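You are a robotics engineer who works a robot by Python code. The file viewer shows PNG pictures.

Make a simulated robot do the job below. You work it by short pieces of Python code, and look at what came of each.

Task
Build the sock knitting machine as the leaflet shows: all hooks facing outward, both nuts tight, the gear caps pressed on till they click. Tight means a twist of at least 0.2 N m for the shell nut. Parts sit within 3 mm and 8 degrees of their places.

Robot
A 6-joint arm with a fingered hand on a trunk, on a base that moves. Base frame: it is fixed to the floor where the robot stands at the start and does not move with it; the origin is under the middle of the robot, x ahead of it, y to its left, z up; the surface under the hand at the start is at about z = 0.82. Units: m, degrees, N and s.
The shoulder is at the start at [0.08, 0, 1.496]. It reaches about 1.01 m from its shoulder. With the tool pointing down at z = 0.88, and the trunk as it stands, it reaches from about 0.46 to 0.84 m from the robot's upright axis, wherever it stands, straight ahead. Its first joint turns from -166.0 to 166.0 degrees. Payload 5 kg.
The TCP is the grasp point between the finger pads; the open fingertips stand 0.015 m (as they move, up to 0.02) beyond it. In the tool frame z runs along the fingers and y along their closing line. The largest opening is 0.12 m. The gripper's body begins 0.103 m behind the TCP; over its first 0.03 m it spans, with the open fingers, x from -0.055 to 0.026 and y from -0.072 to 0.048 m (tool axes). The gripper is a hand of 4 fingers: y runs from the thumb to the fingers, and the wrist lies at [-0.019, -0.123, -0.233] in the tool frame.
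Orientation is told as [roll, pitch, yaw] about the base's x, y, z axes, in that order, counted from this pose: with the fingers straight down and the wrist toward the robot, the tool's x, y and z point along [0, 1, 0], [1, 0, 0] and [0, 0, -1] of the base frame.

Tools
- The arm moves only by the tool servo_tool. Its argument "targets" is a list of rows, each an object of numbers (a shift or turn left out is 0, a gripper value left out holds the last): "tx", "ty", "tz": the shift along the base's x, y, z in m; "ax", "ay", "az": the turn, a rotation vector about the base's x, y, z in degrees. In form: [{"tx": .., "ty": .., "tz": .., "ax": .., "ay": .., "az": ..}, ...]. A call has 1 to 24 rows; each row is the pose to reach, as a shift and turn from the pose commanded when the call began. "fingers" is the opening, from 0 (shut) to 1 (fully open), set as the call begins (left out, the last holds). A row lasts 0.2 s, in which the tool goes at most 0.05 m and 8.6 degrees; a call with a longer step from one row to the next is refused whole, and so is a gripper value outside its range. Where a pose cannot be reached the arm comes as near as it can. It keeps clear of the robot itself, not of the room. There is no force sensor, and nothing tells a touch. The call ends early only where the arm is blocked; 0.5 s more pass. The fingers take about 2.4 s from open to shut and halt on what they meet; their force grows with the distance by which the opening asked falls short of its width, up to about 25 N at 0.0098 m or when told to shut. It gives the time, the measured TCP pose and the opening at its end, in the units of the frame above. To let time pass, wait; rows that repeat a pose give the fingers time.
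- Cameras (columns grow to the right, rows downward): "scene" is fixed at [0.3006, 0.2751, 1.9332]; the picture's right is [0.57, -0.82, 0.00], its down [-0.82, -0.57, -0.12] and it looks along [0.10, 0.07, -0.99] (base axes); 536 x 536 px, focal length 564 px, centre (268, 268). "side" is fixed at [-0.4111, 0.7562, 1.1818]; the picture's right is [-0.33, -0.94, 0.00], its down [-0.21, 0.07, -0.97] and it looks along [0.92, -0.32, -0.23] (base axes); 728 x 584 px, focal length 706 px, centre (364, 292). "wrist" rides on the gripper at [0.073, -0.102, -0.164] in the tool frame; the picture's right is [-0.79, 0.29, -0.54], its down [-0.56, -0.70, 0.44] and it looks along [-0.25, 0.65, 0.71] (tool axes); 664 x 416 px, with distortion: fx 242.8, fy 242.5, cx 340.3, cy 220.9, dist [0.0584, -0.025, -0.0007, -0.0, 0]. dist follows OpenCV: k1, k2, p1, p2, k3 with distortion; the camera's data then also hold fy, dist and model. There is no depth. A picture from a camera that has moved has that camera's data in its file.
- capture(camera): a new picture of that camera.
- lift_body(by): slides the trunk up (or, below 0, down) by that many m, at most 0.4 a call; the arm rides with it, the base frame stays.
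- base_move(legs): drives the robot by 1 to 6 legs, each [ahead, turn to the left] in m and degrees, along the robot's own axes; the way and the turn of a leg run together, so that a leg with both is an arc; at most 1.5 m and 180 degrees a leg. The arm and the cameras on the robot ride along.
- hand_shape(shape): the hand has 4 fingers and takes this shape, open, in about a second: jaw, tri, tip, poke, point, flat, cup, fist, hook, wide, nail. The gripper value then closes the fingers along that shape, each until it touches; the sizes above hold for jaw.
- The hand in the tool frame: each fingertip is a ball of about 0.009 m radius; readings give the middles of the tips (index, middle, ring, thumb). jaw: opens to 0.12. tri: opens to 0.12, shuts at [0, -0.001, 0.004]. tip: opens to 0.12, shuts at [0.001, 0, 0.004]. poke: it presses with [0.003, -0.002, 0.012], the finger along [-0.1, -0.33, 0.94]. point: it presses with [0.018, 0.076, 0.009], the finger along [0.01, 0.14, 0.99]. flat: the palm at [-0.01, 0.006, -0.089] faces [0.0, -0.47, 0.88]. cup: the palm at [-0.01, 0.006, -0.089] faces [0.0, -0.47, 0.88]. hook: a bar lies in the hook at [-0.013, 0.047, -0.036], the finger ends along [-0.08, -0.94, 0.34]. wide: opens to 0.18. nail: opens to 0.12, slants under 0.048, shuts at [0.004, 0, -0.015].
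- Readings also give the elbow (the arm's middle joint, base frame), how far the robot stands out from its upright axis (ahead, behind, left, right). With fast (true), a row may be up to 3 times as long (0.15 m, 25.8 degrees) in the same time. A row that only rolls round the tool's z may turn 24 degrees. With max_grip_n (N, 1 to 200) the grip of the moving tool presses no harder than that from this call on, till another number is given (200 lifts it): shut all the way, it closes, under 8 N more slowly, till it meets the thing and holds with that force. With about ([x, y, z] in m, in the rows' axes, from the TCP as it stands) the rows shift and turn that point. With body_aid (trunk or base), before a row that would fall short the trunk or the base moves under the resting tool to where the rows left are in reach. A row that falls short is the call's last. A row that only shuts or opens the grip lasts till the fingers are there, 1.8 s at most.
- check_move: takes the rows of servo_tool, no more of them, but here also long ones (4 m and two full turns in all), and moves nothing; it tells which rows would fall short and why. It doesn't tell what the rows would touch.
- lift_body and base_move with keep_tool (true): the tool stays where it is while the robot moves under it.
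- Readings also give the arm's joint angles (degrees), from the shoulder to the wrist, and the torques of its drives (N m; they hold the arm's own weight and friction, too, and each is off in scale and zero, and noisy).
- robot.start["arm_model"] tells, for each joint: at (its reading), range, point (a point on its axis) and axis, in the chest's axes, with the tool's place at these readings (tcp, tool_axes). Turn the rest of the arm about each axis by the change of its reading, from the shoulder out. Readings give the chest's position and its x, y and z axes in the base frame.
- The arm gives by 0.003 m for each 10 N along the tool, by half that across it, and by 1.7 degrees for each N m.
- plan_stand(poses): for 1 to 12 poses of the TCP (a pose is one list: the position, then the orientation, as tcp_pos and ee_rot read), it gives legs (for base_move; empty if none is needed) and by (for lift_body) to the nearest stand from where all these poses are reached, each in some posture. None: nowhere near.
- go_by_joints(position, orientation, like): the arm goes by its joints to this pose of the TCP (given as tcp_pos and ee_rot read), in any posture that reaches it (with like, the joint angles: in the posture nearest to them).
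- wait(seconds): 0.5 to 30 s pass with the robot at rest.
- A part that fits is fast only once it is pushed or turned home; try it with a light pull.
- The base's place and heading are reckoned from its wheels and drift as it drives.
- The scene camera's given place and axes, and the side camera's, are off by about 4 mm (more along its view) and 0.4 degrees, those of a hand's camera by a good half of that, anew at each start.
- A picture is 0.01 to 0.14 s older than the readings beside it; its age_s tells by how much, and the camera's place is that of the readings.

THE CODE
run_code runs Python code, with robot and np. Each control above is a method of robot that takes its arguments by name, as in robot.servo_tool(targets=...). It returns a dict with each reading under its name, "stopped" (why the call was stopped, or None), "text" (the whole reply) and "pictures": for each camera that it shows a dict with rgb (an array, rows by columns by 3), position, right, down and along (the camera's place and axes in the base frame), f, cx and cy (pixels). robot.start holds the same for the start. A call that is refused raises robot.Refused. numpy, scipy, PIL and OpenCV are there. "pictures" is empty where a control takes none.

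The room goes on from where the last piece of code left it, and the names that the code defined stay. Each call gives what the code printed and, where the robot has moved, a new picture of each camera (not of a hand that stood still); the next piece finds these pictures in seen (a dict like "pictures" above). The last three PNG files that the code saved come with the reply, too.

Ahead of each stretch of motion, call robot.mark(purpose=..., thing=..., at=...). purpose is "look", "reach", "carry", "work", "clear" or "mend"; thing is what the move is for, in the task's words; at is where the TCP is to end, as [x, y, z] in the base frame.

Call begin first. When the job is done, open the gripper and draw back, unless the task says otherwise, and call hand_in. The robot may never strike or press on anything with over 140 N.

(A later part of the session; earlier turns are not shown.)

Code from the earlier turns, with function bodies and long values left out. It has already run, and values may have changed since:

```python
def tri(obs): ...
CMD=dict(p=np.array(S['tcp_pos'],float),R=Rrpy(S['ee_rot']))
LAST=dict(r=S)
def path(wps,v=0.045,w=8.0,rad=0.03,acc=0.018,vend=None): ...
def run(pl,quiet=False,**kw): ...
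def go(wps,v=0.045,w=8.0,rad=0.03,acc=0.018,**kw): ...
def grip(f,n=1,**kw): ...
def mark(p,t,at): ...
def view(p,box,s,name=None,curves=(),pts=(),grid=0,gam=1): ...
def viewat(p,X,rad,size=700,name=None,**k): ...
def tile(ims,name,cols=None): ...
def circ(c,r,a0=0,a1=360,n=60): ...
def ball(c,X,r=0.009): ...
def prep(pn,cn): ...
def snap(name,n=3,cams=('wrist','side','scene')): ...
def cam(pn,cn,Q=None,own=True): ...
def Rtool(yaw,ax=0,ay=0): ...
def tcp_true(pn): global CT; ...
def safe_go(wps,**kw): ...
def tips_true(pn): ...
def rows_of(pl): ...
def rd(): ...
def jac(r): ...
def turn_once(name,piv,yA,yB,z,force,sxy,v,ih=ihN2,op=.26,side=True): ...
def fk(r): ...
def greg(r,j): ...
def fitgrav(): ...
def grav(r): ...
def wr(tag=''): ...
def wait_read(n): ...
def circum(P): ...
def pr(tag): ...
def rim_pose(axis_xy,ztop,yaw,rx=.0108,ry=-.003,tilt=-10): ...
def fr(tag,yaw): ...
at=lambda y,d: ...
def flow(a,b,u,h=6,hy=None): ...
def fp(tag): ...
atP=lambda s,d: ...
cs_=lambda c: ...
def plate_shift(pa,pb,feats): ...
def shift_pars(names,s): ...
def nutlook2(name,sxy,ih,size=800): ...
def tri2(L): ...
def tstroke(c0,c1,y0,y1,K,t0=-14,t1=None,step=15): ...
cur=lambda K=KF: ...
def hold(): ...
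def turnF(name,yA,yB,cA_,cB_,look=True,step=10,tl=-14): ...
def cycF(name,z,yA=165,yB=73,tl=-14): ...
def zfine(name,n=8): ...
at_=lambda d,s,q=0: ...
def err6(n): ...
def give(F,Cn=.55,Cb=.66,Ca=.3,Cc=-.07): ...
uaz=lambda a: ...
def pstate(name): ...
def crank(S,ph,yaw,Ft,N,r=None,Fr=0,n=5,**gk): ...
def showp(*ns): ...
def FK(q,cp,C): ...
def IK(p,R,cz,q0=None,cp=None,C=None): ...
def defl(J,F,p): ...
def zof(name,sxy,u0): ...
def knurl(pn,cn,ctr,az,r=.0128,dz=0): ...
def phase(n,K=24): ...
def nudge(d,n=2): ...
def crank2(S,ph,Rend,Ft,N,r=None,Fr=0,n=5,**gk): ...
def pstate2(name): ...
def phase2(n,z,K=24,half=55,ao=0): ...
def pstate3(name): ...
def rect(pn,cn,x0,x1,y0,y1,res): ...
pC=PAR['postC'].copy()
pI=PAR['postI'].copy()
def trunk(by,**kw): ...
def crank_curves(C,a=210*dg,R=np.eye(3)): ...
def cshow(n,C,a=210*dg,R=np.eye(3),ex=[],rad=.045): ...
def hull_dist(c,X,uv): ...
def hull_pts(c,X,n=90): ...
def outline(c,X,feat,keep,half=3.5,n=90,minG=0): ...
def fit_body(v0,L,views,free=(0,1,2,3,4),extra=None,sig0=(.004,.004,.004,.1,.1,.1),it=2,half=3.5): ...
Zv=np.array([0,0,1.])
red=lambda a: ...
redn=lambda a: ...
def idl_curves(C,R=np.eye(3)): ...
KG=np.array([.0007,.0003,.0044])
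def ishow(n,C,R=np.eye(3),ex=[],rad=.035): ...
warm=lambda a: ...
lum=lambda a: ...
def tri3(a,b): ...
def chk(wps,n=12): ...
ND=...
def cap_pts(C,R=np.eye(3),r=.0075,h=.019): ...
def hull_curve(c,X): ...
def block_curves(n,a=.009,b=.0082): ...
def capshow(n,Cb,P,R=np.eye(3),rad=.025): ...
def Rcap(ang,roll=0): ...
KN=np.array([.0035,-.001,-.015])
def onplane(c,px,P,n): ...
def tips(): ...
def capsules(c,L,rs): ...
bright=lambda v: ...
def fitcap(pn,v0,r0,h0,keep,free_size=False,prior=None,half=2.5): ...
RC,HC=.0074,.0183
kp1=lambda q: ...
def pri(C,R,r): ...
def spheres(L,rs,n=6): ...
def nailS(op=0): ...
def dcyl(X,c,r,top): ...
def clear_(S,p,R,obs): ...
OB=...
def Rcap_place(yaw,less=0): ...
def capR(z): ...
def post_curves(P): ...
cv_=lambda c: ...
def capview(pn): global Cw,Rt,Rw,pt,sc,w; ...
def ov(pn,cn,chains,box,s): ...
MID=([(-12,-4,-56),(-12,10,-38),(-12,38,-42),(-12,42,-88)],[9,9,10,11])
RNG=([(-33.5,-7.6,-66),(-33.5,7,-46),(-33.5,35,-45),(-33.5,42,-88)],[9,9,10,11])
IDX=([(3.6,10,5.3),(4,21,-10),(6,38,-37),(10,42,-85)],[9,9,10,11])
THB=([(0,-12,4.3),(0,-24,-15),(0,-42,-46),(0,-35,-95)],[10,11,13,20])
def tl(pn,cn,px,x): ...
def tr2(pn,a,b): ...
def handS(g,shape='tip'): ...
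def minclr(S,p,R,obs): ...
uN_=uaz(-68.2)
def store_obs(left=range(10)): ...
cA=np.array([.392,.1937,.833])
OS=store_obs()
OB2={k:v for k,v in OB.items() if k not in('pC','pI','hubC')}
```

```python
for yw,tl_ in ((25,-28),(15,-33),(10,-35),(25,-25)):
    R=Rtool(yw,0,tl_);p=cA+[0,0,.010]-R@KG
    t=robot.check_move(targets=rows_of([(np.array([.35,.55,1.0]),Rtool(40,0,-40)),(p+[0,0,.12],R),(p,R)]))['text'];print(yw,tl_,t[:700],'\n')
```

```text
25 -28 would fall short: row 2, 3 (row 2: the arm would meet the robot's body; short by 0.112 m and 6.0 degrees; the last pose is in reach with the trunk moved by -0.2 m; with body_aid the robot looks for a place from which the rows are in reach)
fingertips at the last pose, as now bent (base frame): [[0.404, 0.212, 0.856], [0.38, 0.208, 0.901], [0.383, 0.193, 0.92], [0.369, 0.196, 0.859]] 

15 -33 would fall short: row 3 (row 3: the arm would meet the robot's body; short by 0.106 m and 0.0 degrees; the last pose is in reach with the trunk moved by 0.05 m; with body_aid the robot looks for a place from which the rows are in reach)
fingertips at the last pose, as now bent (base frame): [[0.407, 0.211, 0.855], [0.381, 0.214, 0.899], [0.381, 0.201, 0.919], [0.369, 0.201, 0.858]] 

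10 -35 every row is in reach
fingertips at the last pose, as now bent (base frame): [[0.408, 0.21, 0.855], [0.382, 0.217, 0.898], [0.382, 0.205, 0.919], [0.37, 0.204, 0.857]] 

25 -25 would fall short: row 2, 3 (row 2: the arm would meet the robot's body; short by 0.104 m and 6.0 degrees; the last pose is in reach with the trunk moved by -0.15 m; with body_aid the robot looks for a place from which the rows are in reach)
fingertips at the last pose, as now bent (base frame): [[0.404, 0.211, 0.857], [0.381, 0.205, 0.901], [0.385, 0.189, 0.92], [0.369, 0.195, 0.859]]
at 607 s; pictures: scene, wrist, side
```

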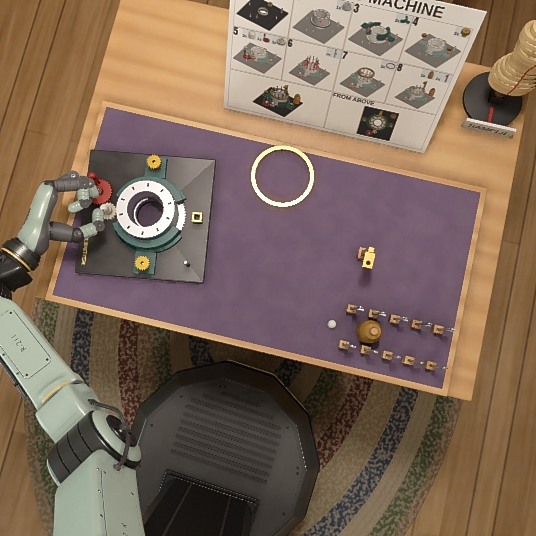

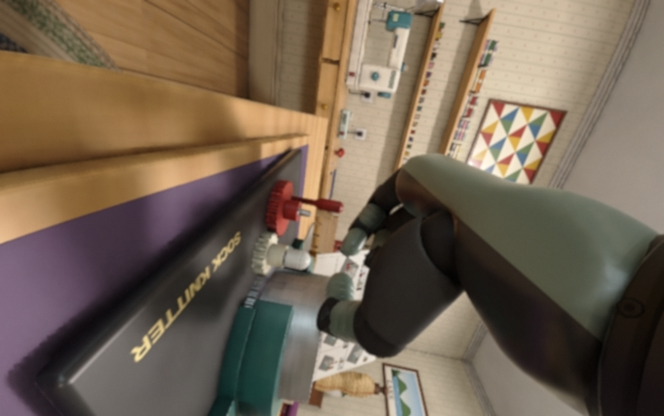

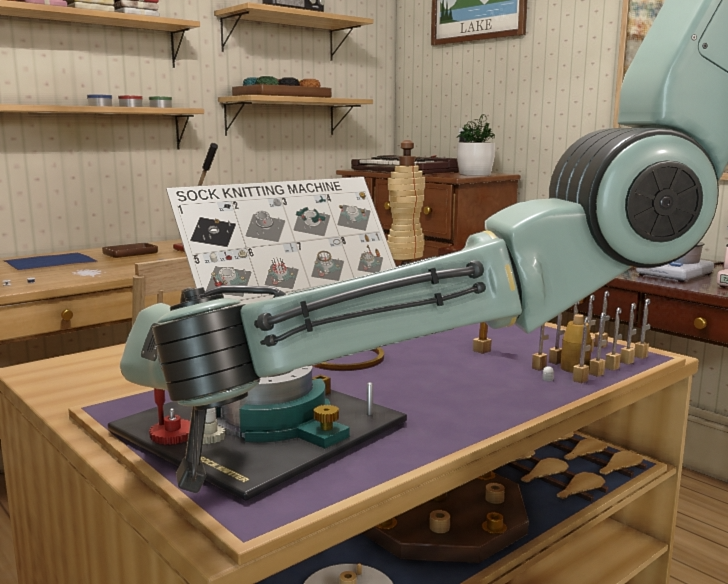

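```python
RA=Rtool(10,0,-35);pA=cA+[0,0,.0105]-RA@KG
pre=pA-RA[:,2]*.022+[0,0,.006]
up=np.array([.335,.64,.985]);Rup=Rtool(35,0,-45)
mark('reach','gear cap',pre)
safe_go([(CMD['p']+[0,0,.045],Rtool(45,0,-56)),(up,Rup)],rad=.03,quiet=True)
LAST['r']=robot.hand_shape(shape='tip')
wps=[((.385,.33,.965),RA),(pA-RA[:,2]*.075+[0,0,.01],RA),(pre,RA,.02)]
pl=path(wps,rad=.04);print([minclr(handS(60),p,R,OS) for p,R in pl[-7:]])
safe_go(wps,rad=.04,fingers=.23,max_grip_n=20);tips()
snap('cA_pre',4);w=cam('cA_pre','wrist');sd=cam('cA_pre','side');sc=cam('cA_pre','scene');T=tips_true('cA_pre')
tile([viewat(c_,cA+[0,0,.015],.04,640,gam=.7,grid=5,curves=[hull_curve(c_,cap_pts(cA,np.eye(3),RC,HC)),ball(c_,T[0]),ball(c_,T[3],.01)]) for c_ in (w,sd,sc)],'a.png')
```

```text
[('arm', 144), ('n0', 108), ('n0', 71), ('n0', 52), ('n0', 40), ('blk0', 29), ('blk0', 19)]
t 612.9 tcp [0.3886, 0.2058, 0.8686] [-35.1, 0.1, 9.7] err mm [-0.6 -2.2 -2.9] deg [-0.12  0.08 -0.3 ] w 0.0273 stop None
   q [-2.5, -15.8, 0.0, 107.8, -39.8, -60.9, 8.2] tq [-0.63, 5.12, 1.1, 11.33, -1.21, 0.85, 0.3] chest [-0.0791, 0.186, 1.5012]
t 612.9 gap 46.2 w 0.0273 [[0.8, 22.9, 4.5], [-0.3, -23.3, 4.4]]
at 613 s; pictures: scene, wrist, side, a.png
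```

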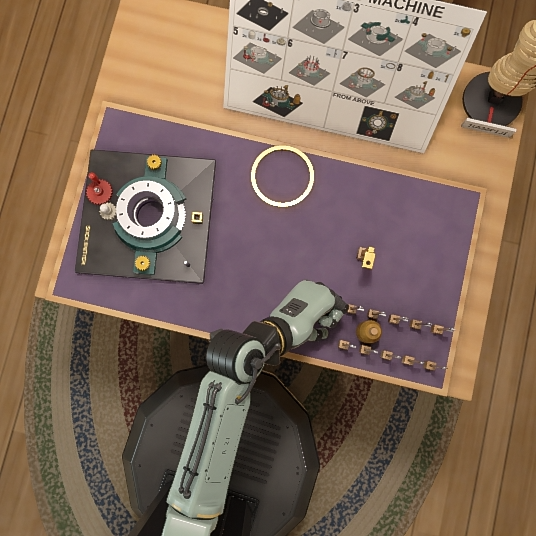

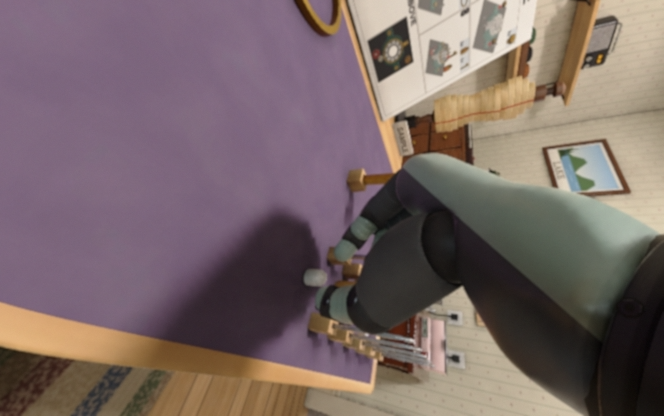

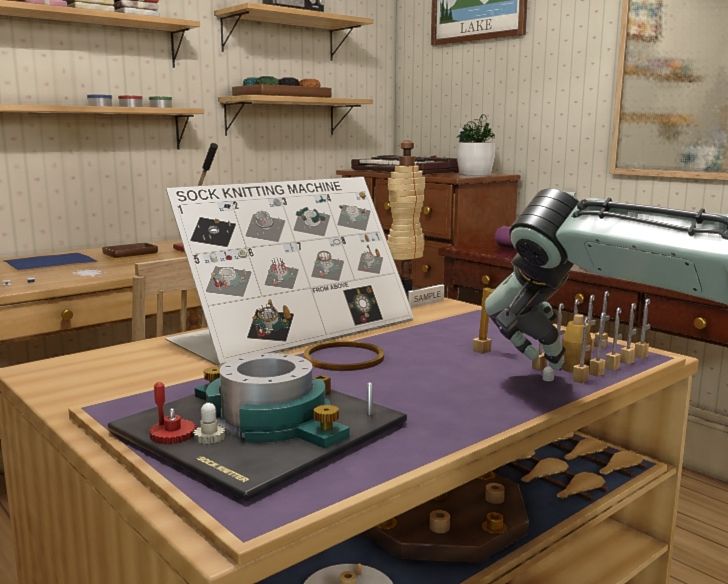

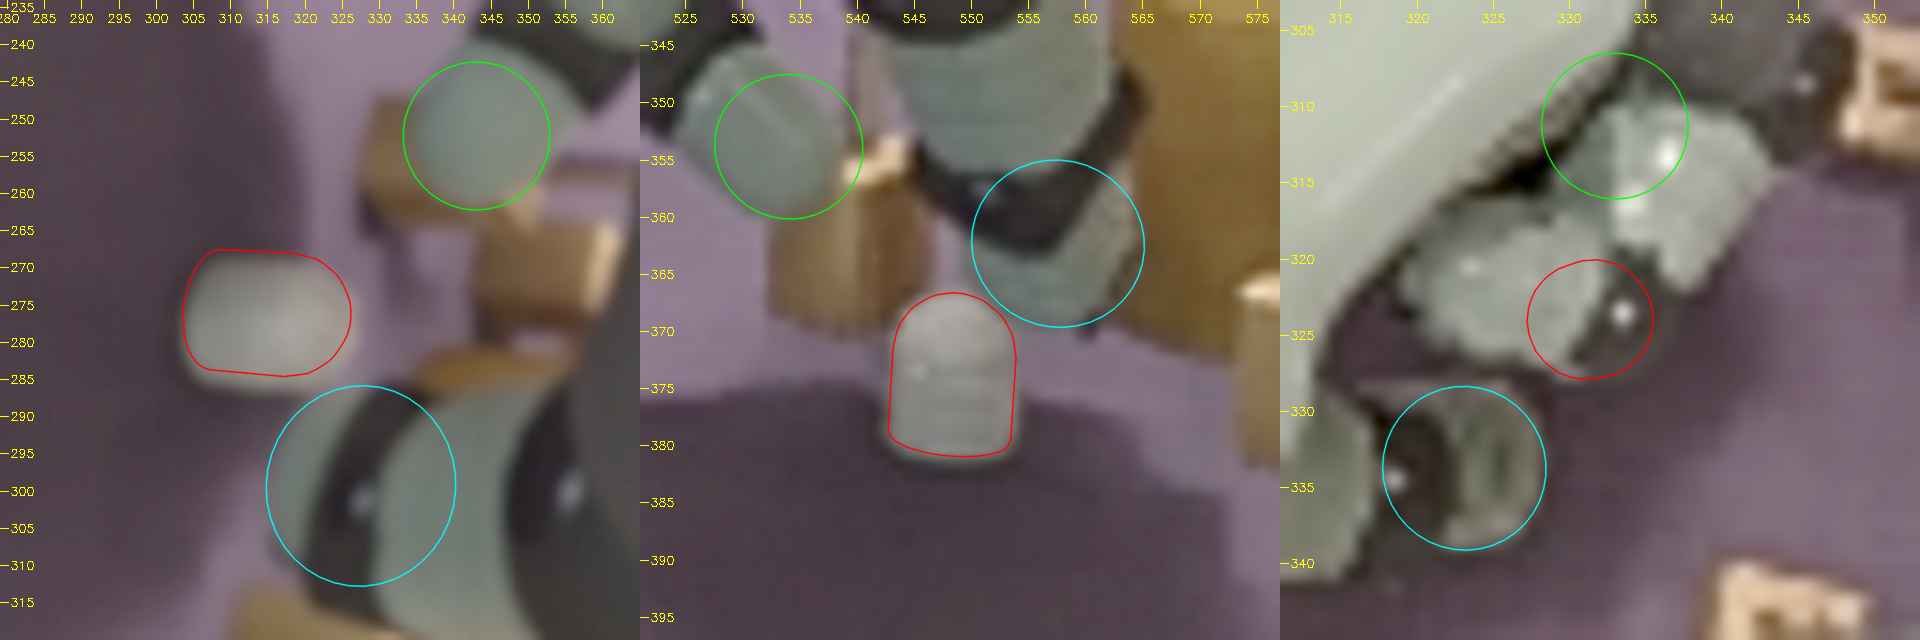

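```python
tg=pA+np.array([.0003,.0010,.0015]);mark('reach','gear cap',tg)
go([(tg,RA,.009)]);wr('down')
snap('cA_g0',3);w=cam('cA_g0','wrist');sd=cam('cA_g0','side');sc=cam('cA_g0','scene');T=tips_true('cA_g0');print((T[0]+T[3])/2-cA)
tile([viewat(c_,cA+[0,0,.012],.035,900,gam=.7,grid=5,curves=[hull_curve(c_,cap_pts(cA,np.eye(3),RC,HC)),ball(c_,T[0]),ball(c_,T[3],.01)]) for c_ in (w,sd)],'a.png')
```

```text
t 614.0 tcp [0.3916, 0.1955, 0.8473] [-35.1, 0.1, 9.7] err mm [-0.1 -1.1 -1.7] deg [-0.12  0.08 -0.3 ] w 0.0273 stop None
   q [-0.2, -15.7, 0.0, 104.0, -40.1, -56.5, 8.9] tq [-0.19, 5.42, 0.95, 10.98, -1.16, 0.82, 0.19] chest [-0.0793, 0.186, 1.5012]
down t 614.0 yaw 10 F [-0.6  1.   1. ] Tz 0.09 w 0.0273 [[0.8, 22.9, 4.5], [-0.3, -23.3, 4.4]] err [ 0.1 -0.3  2. ]
[-0.0003 -0.0013  0.0109]
at 614 s; pictures: scene, wrist, side, a.png
```

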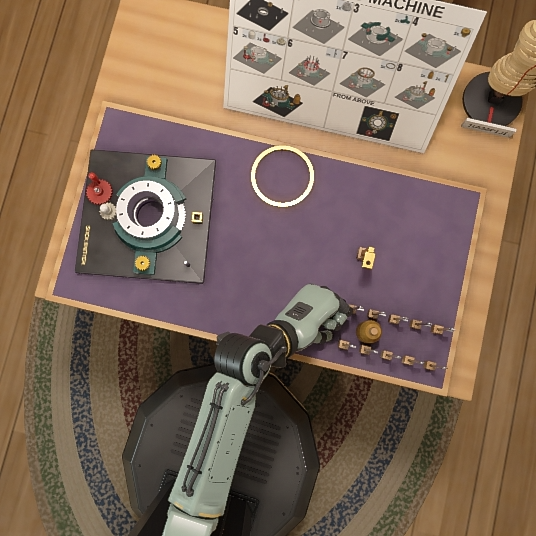

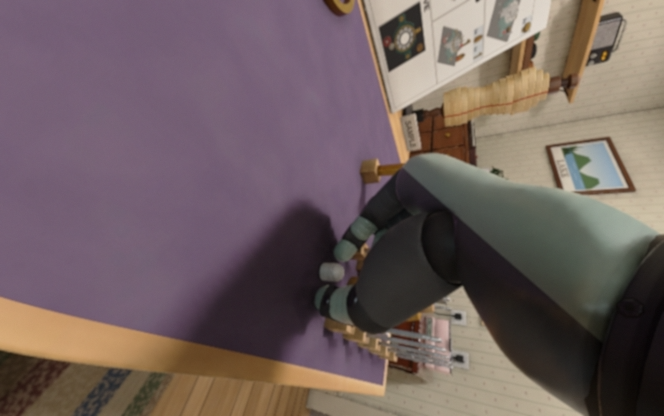

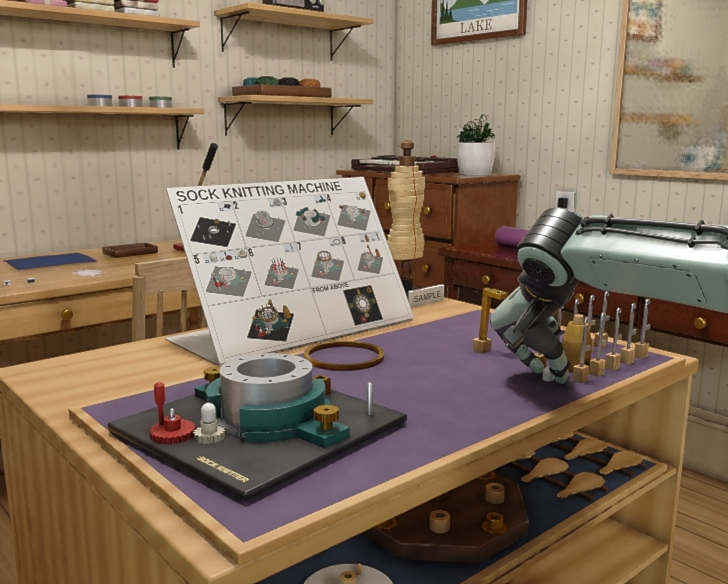

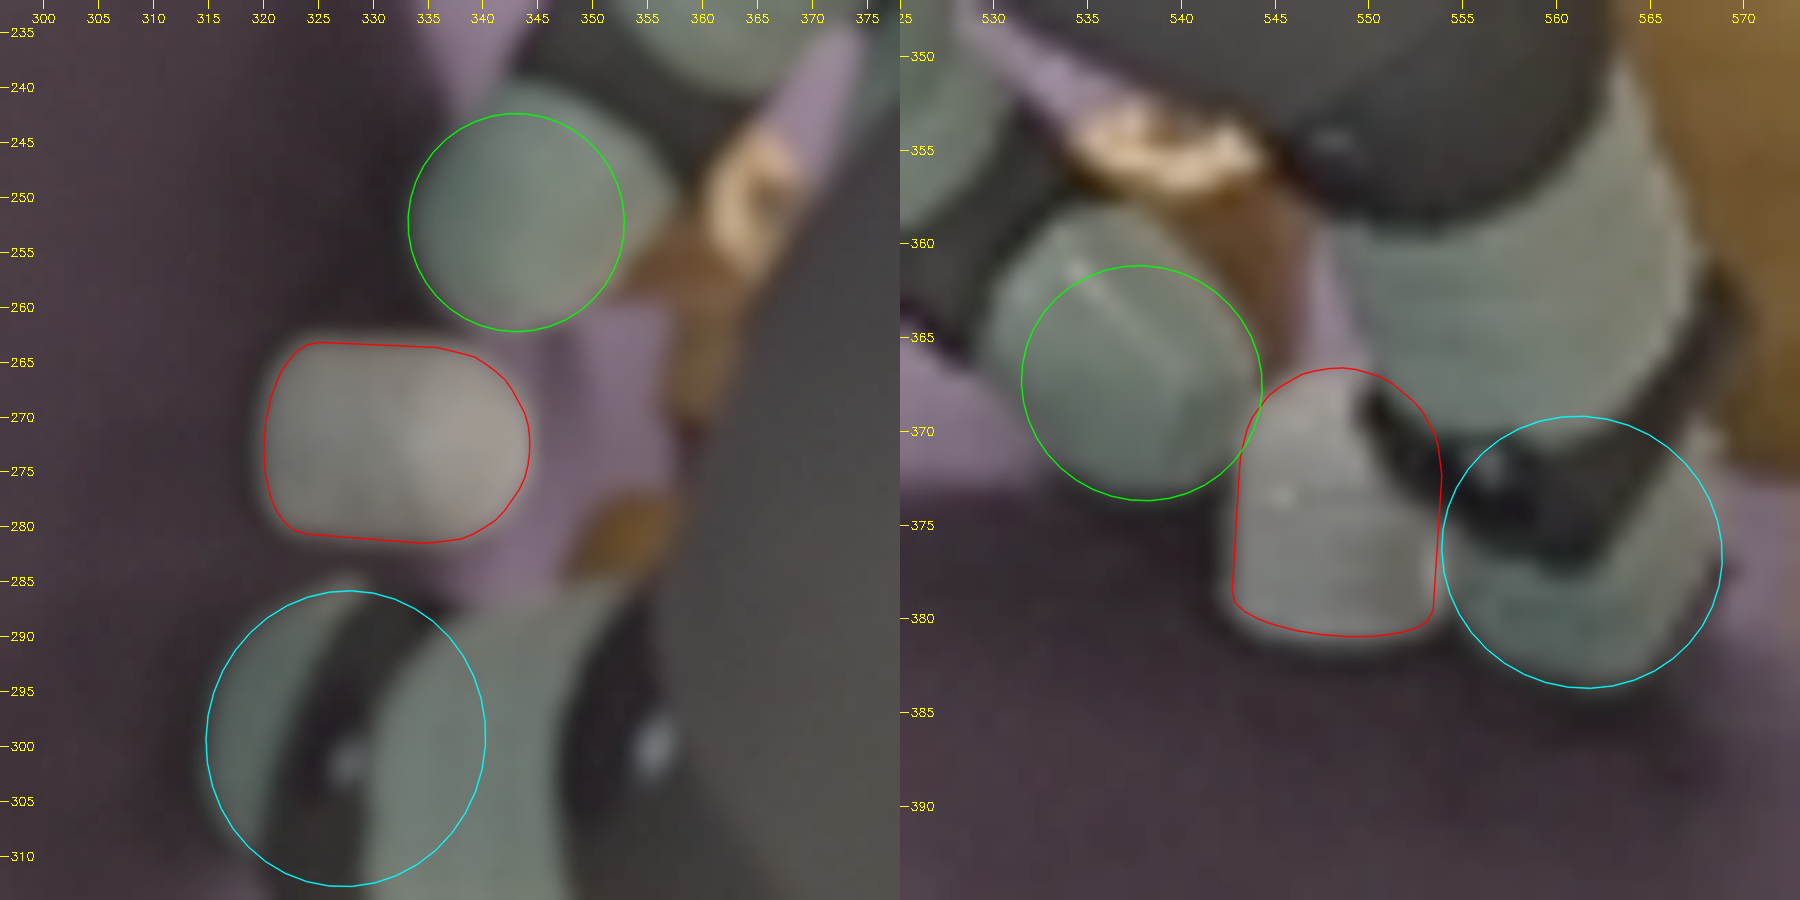

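```python
run([(CMD['p']+[0,0,-.0008],CMD['R'])],quiet=True)
grip(0,1,max_grip_n=4,quiet=True);tips()
grip(0,1,quiet=True);tips();snap('cA_g1',2,('wrist',))
mark('carry','gear cap',pC+[0,0,.02])
go([(CMD['p']-RA[:,2]*.012+[0,0,.012],RA,.008)]);tips();snap('cA_l0',3)
w=cam('cA_l0','wrist');sd=cam('cA_l0','side');p0_,R0_=tcp_true('cA_g1');pt,Rt=tcp_true('cA_l0');capH=((cA-p0_)@R0_,Zv@R0_);print(capH)
Cw=pt+Rt@capH[0];Rw=capR(Rt@capH[1])
tile([viewat(c_,Cw+[0,0,.012],.035,900,gam=.7,grid=5,curves=[hull_curve(c_,cap_pts(Cw,Rw,RC,HC))]) for c_ in (w,sd)],'a.png')
```

```text
t 615.2 gap 36.6 w 0.0135 [[0.2, 20.2, 6.0], [0.0, -16.3, 3.6]]
t 616.0 gap 28.4 w 0.0071 [[1.5, 14.8, 5.9], [-0.5, -13.4, 3.4]]
t 617.1 tcp [0.3904, 0.2031, 0.8694] [-35.1, 0.0, 9.7] err mm [-0.1 -0.2 -0.6] deg [-0.1  -0.02 -0.3 ] w 0.0047 stop None
   q [-1.8, -15.9, 0.0, 107.7, -39.5, -60.3, 7.7] tq [0.09, 6.27, 0.73, 10.66, -1.03, 0.71, 0.2] chest [-0.0789, 0.1862, 1.5004]
t 617.1 gap 29.3 w 0.0047 [[1.5, 14.3, 6.1], [-0.4, -14.9, 4.1]]
(array([0.0094, 0.0003, 0.0144]), array([-0.5751,  0.0069, -0.8181]))
at 617 s; pictures: scene, wrist, side, a.png
```

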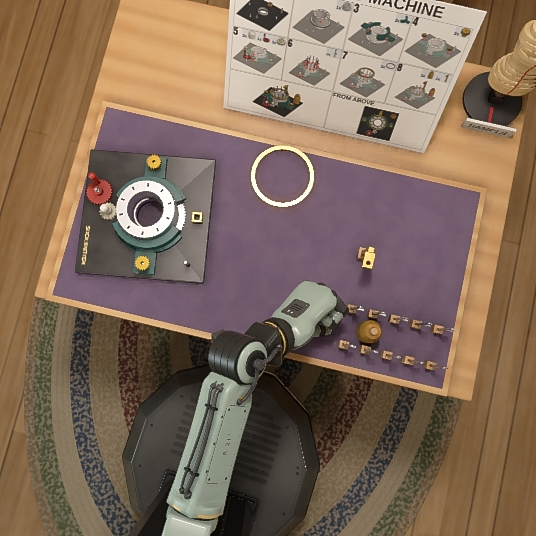

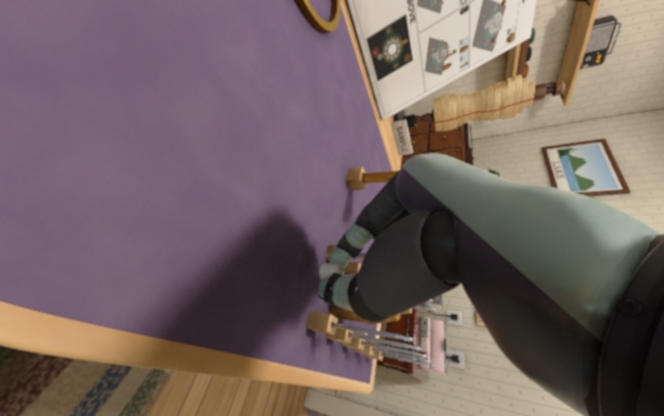

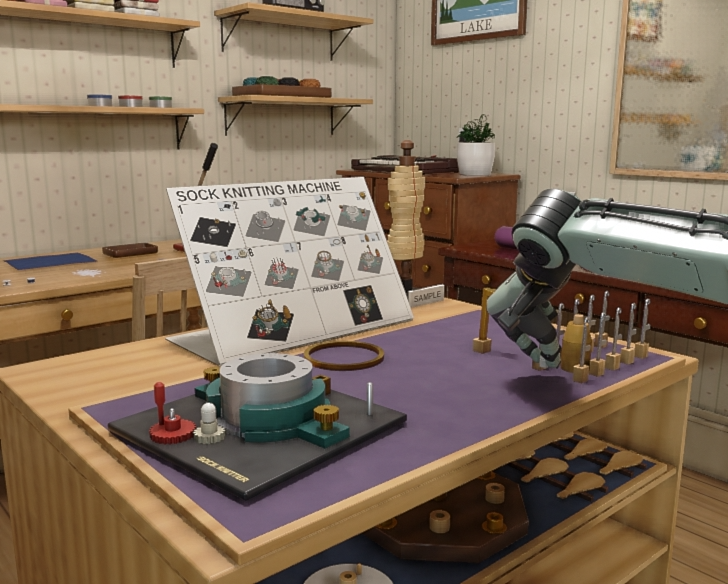

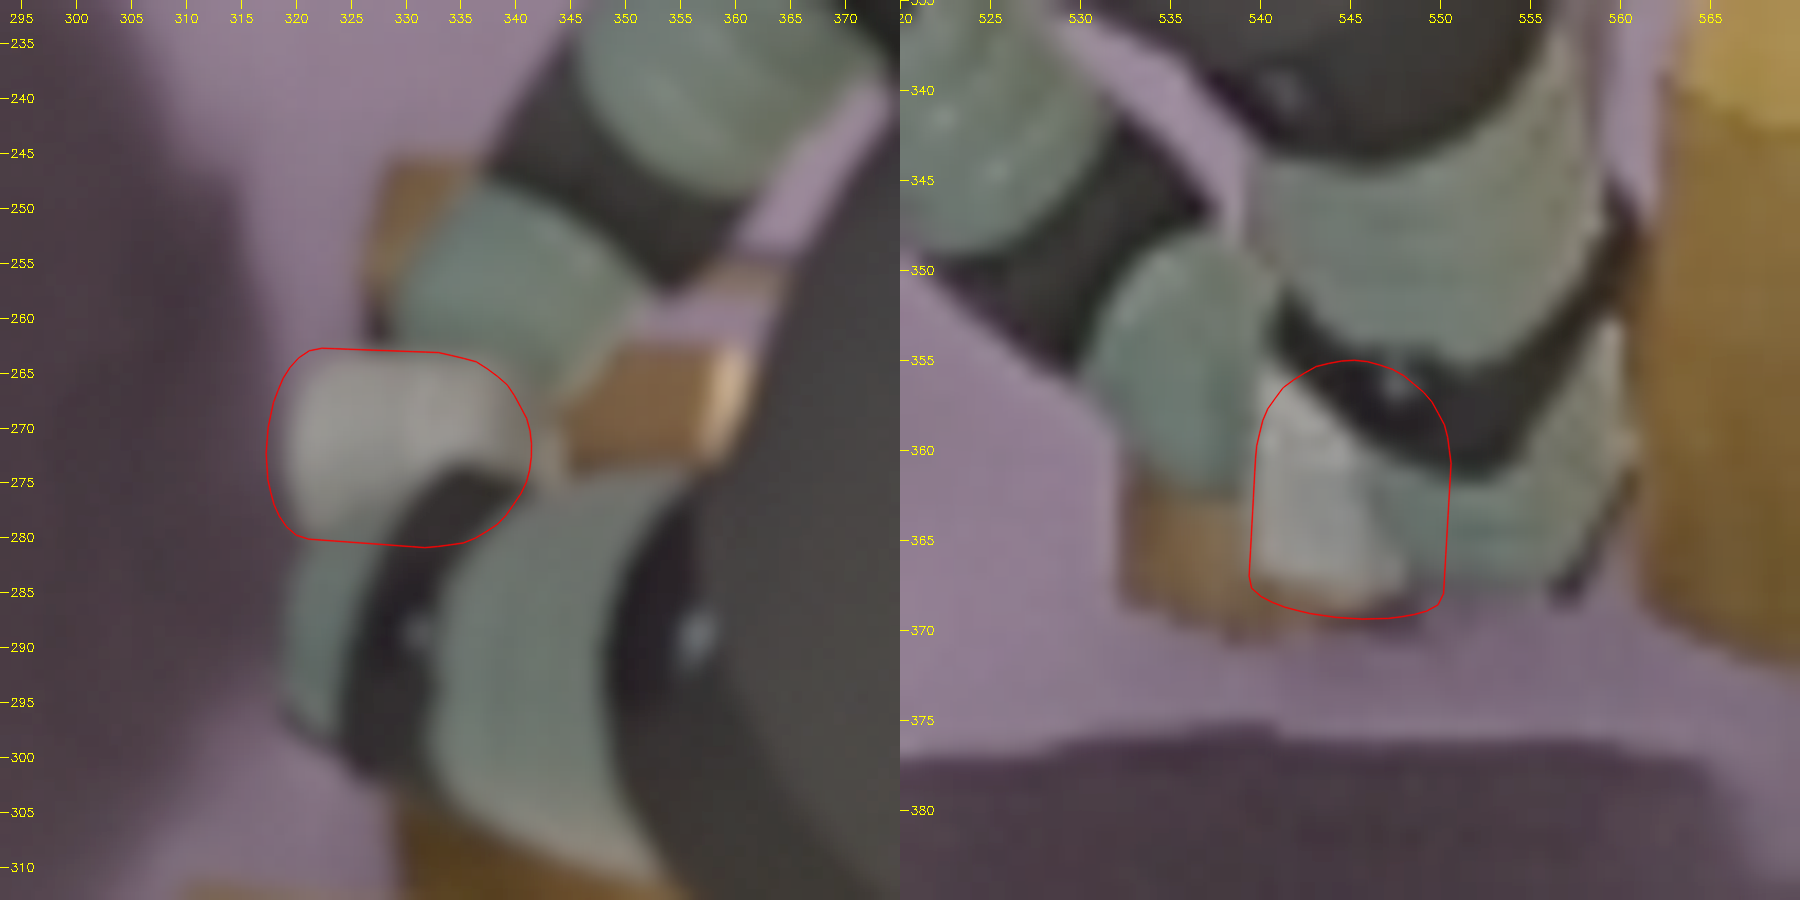

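```python
capH=(capH[0]+capH[1]*.0018,capH[1]);print(capH)
Rq=Rtool(120,0,-33);tq=np.r_[pC[:2],.8764+.011]-Rq@capH[0]+np.array([.0007,.0006,.002])
wps=[(CMD['p']-RA[:,2]*.09,RA),((.385,.45,.97),Rtool(55,0,-33)),(tq+[0,0,.06],Rq),(tq,Rq,.015)]
pl=path(wps,rad=.05);print(len(pl),[minclr(handS(30),p,R,{**OS,**OB2,'pin':((.325,.4852),.003,.885)}) for p,R in pl[::2]])
safe_go(wps,rad=.05);tips()
snap('cA_over',4);prep('cA_over','wrist')
def capview2(pn,P):
    global w,sd,sc,pt,Rt,Cw,Rw
    w=cam(pn,'wrist');sd=cam(pn,'side');sc=cam(pn,'scene');pt,Rt=tcp_true(pn);Cw=pt+Rt@capH[0];Rw=capR(Rt@capH[1]);print(np.round((Cw-P)*1e3,1),np.round(Rw[:,2],3))
    tile([viewat(c_,P+[0,0,.008],.028,900,gam=.65,grid=5,curves=[hull_curve(c_,cap_pts(Cw,Rw,RC,HC)),hull_curve(c_,post_curves(P)[0])]) for c_ in (w,sd)],'a.png')
capview2('cA_over',pC)
```

```text
(array([0.0083, 0.0003, 0.0129]), array([-0.5751,  0.0069, -0.8181]))
22 [('n0', 27), ('n0', 76), ('n0', 138), ('pin', 122), ('cyl', 90), ('cyl', 53), ('cyl', 48), ('cyl', 47), ('handle', 49), ('handle', 30), ('handle', 9)]
t 622.3 tcp [0.3412, 0.7123, 0.9046] [-32.9, 0.0, 119.6] err mm [-0.5 -0.5 -0.2] deg [-0.05  0.09 -0.4 ] w 0.0052 stop None
   q [-30.4, 11.4, 0.0, 85.3, 30.8, -58.8, -90.2] tq [-0.5, 16.82, 0.77, 11.25, 1.07, 0.97, 0.21] chest [-0.0789, 0.1864, 1.5005]
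t 622.3 gap 29.7 w 0.0052 [[1.5, 14.3, 6.1], [0.0, -15.3, 4.0]]
[ 0.9 -0.3 12.1] [0.032 0.025 0.999]
at 622 s; pictures: scene, wrist, side, a.png
```

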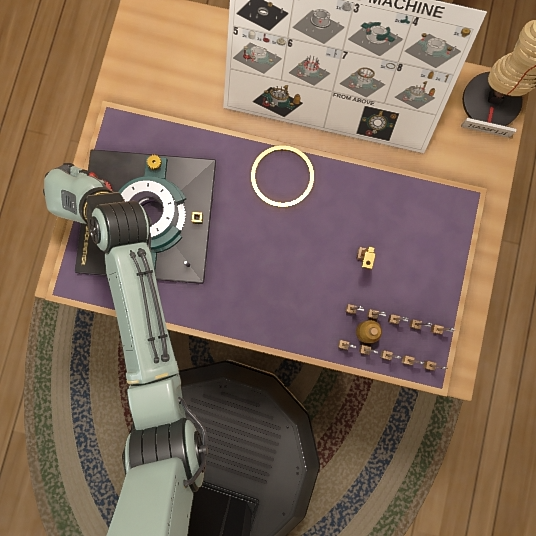

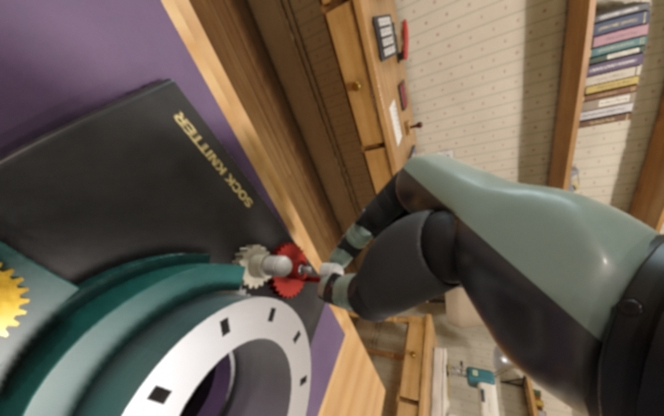

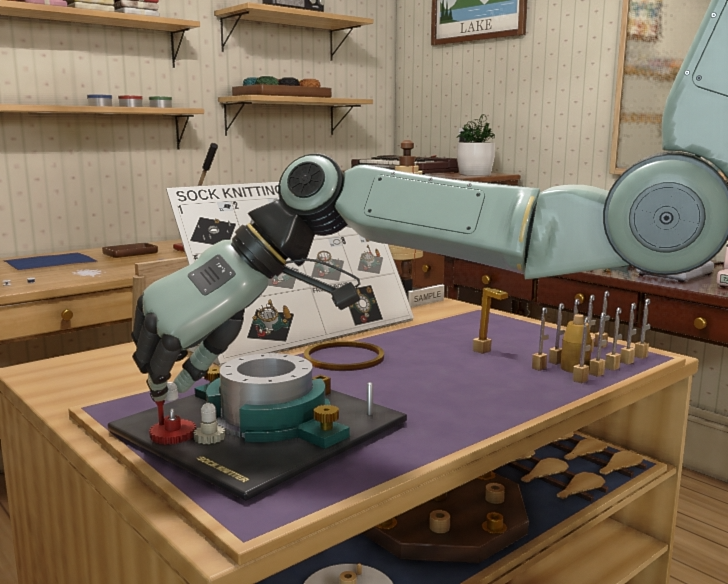

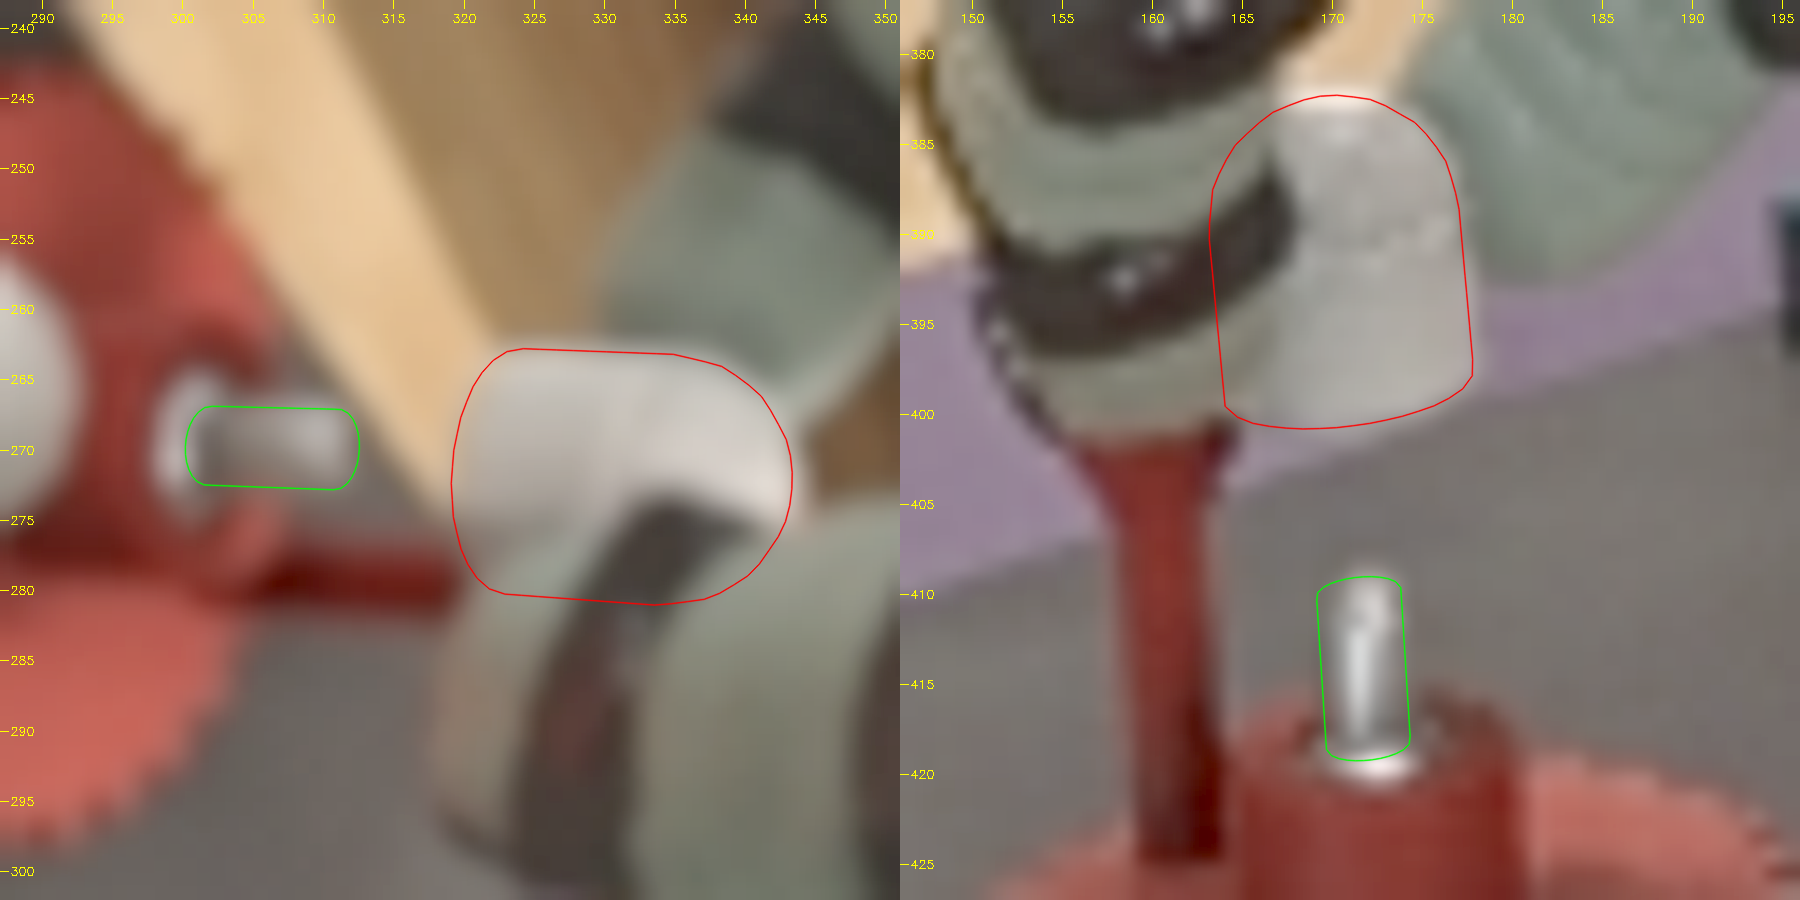

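```python
mark('carry','gear cap',CMD['p']+[0,0,-.018])
nudge([-.8,.3,-10],3);wr('a');snap('cA_o2',3);prep('cA_o2','wrist');capview2('cA_o2',pC)
```

```text
a t 623.2 yaw 120 F [ 0.2 -0.7  0.4] Tz 0.10 w 0.0052 [[1.5, 14.3, 6.1], [0.0, -15.3, 4.0]] err [0.8 2.  0.5]
[-0.5 -0.5  2. ] [0.031 0.023 0.999]
at 623 s; pictures: scene, wrist, side, a.png
```

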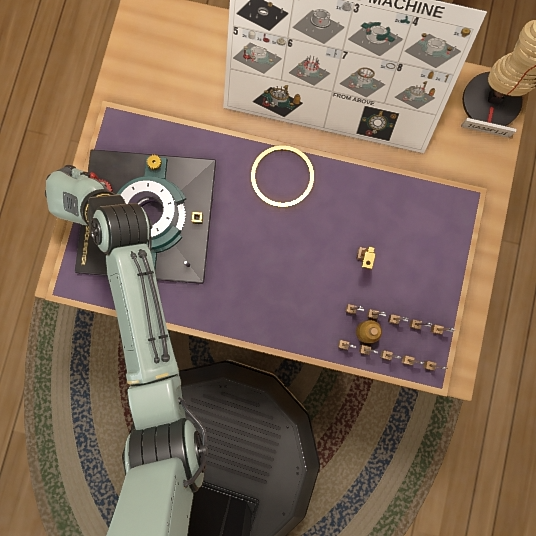

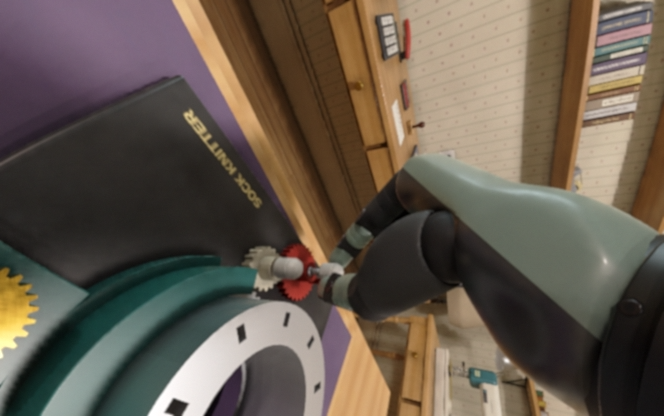

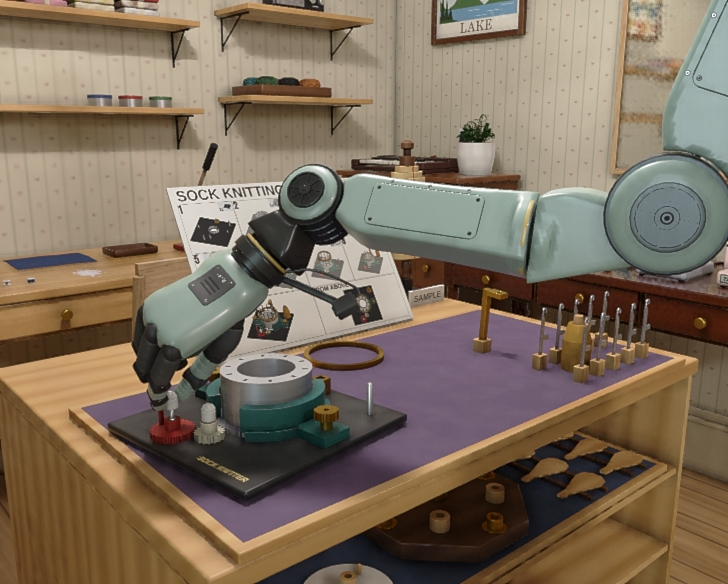

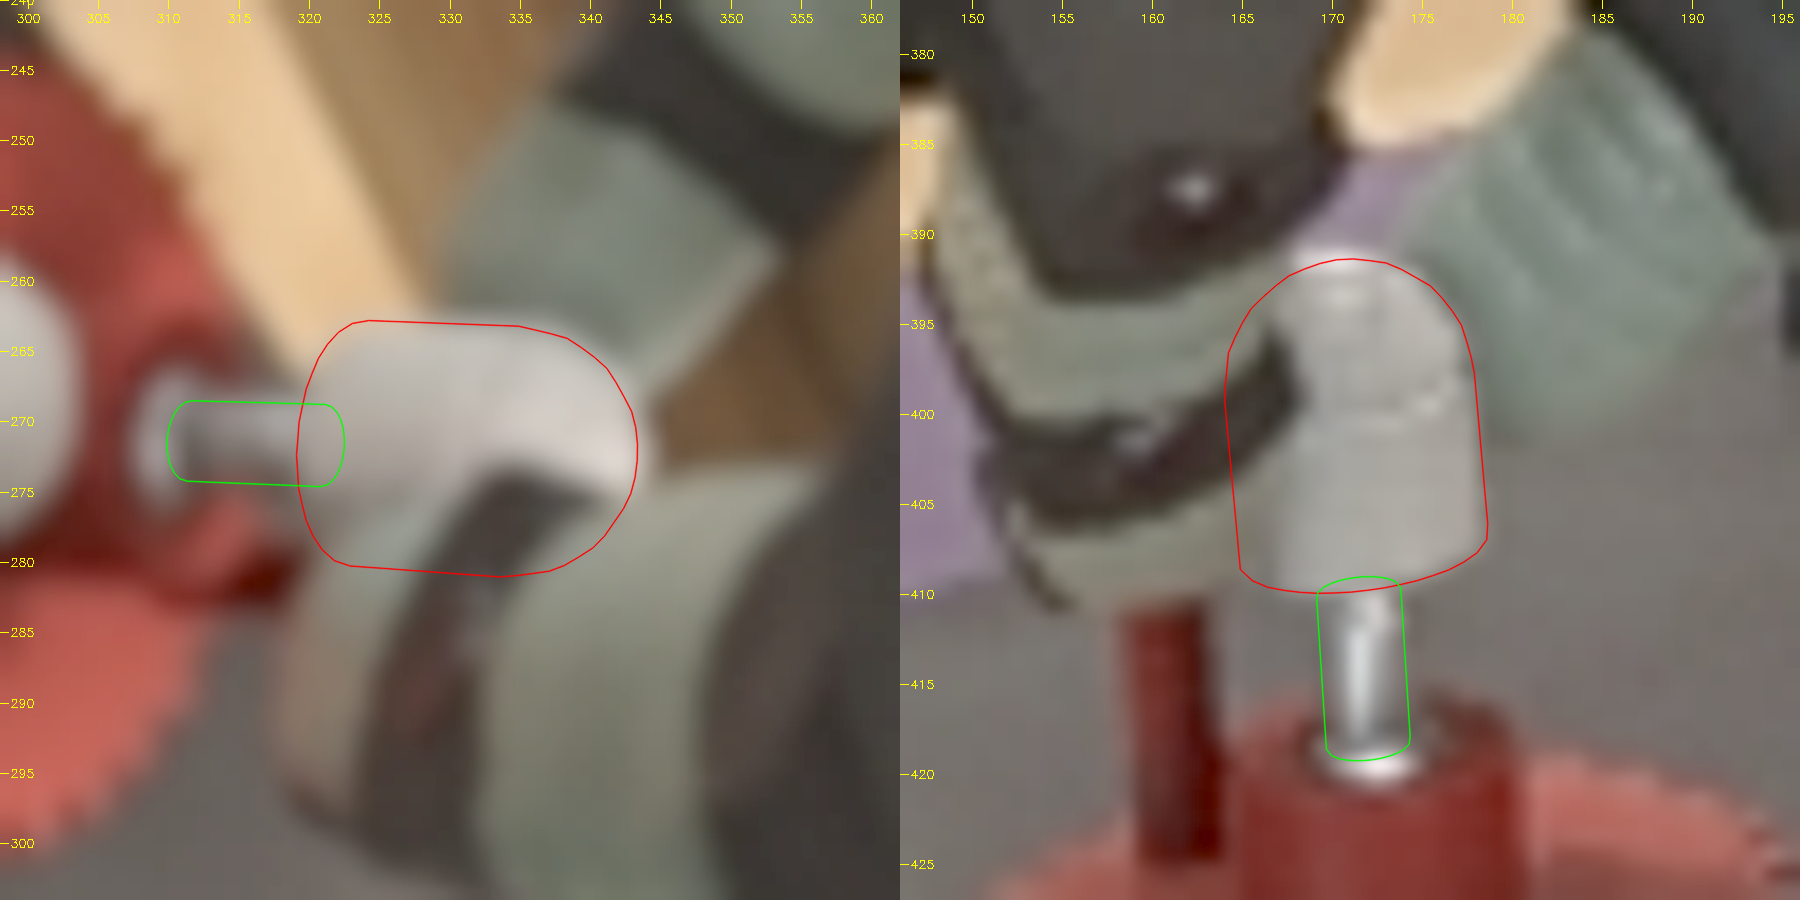

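```python
nudge([.3,.2,-11],3);wr('a');snap('cA_o3',3);prep('cA_o3','wrist');capview2('cA_o3',pC)
view(sd,(150,385,230,440),20,'b.png',gam=.7,grid=5,curves=[circ(np.r_[pI[:2],z],RC) for z in(.8655,.8675)]+[hull_curve(sd,cap_pts(np.r_[pI[:2],.8675],np.eye(3),RC,HC))]);
```

```text
a t 624.2 yaw 120 F [ 0.9 -0.2  1.3] Tz 0.07 w 0.0051 [[1.5, 14.3, 6.1], [0.0, -15.3, 4.0]] err [ 1.5 -1.   0.3]
[-0.2 -0.6 -8. ] [0.031 0.022 0.999]
at 624 s; pictures: scene, wrist, side, a.png, b.png
```

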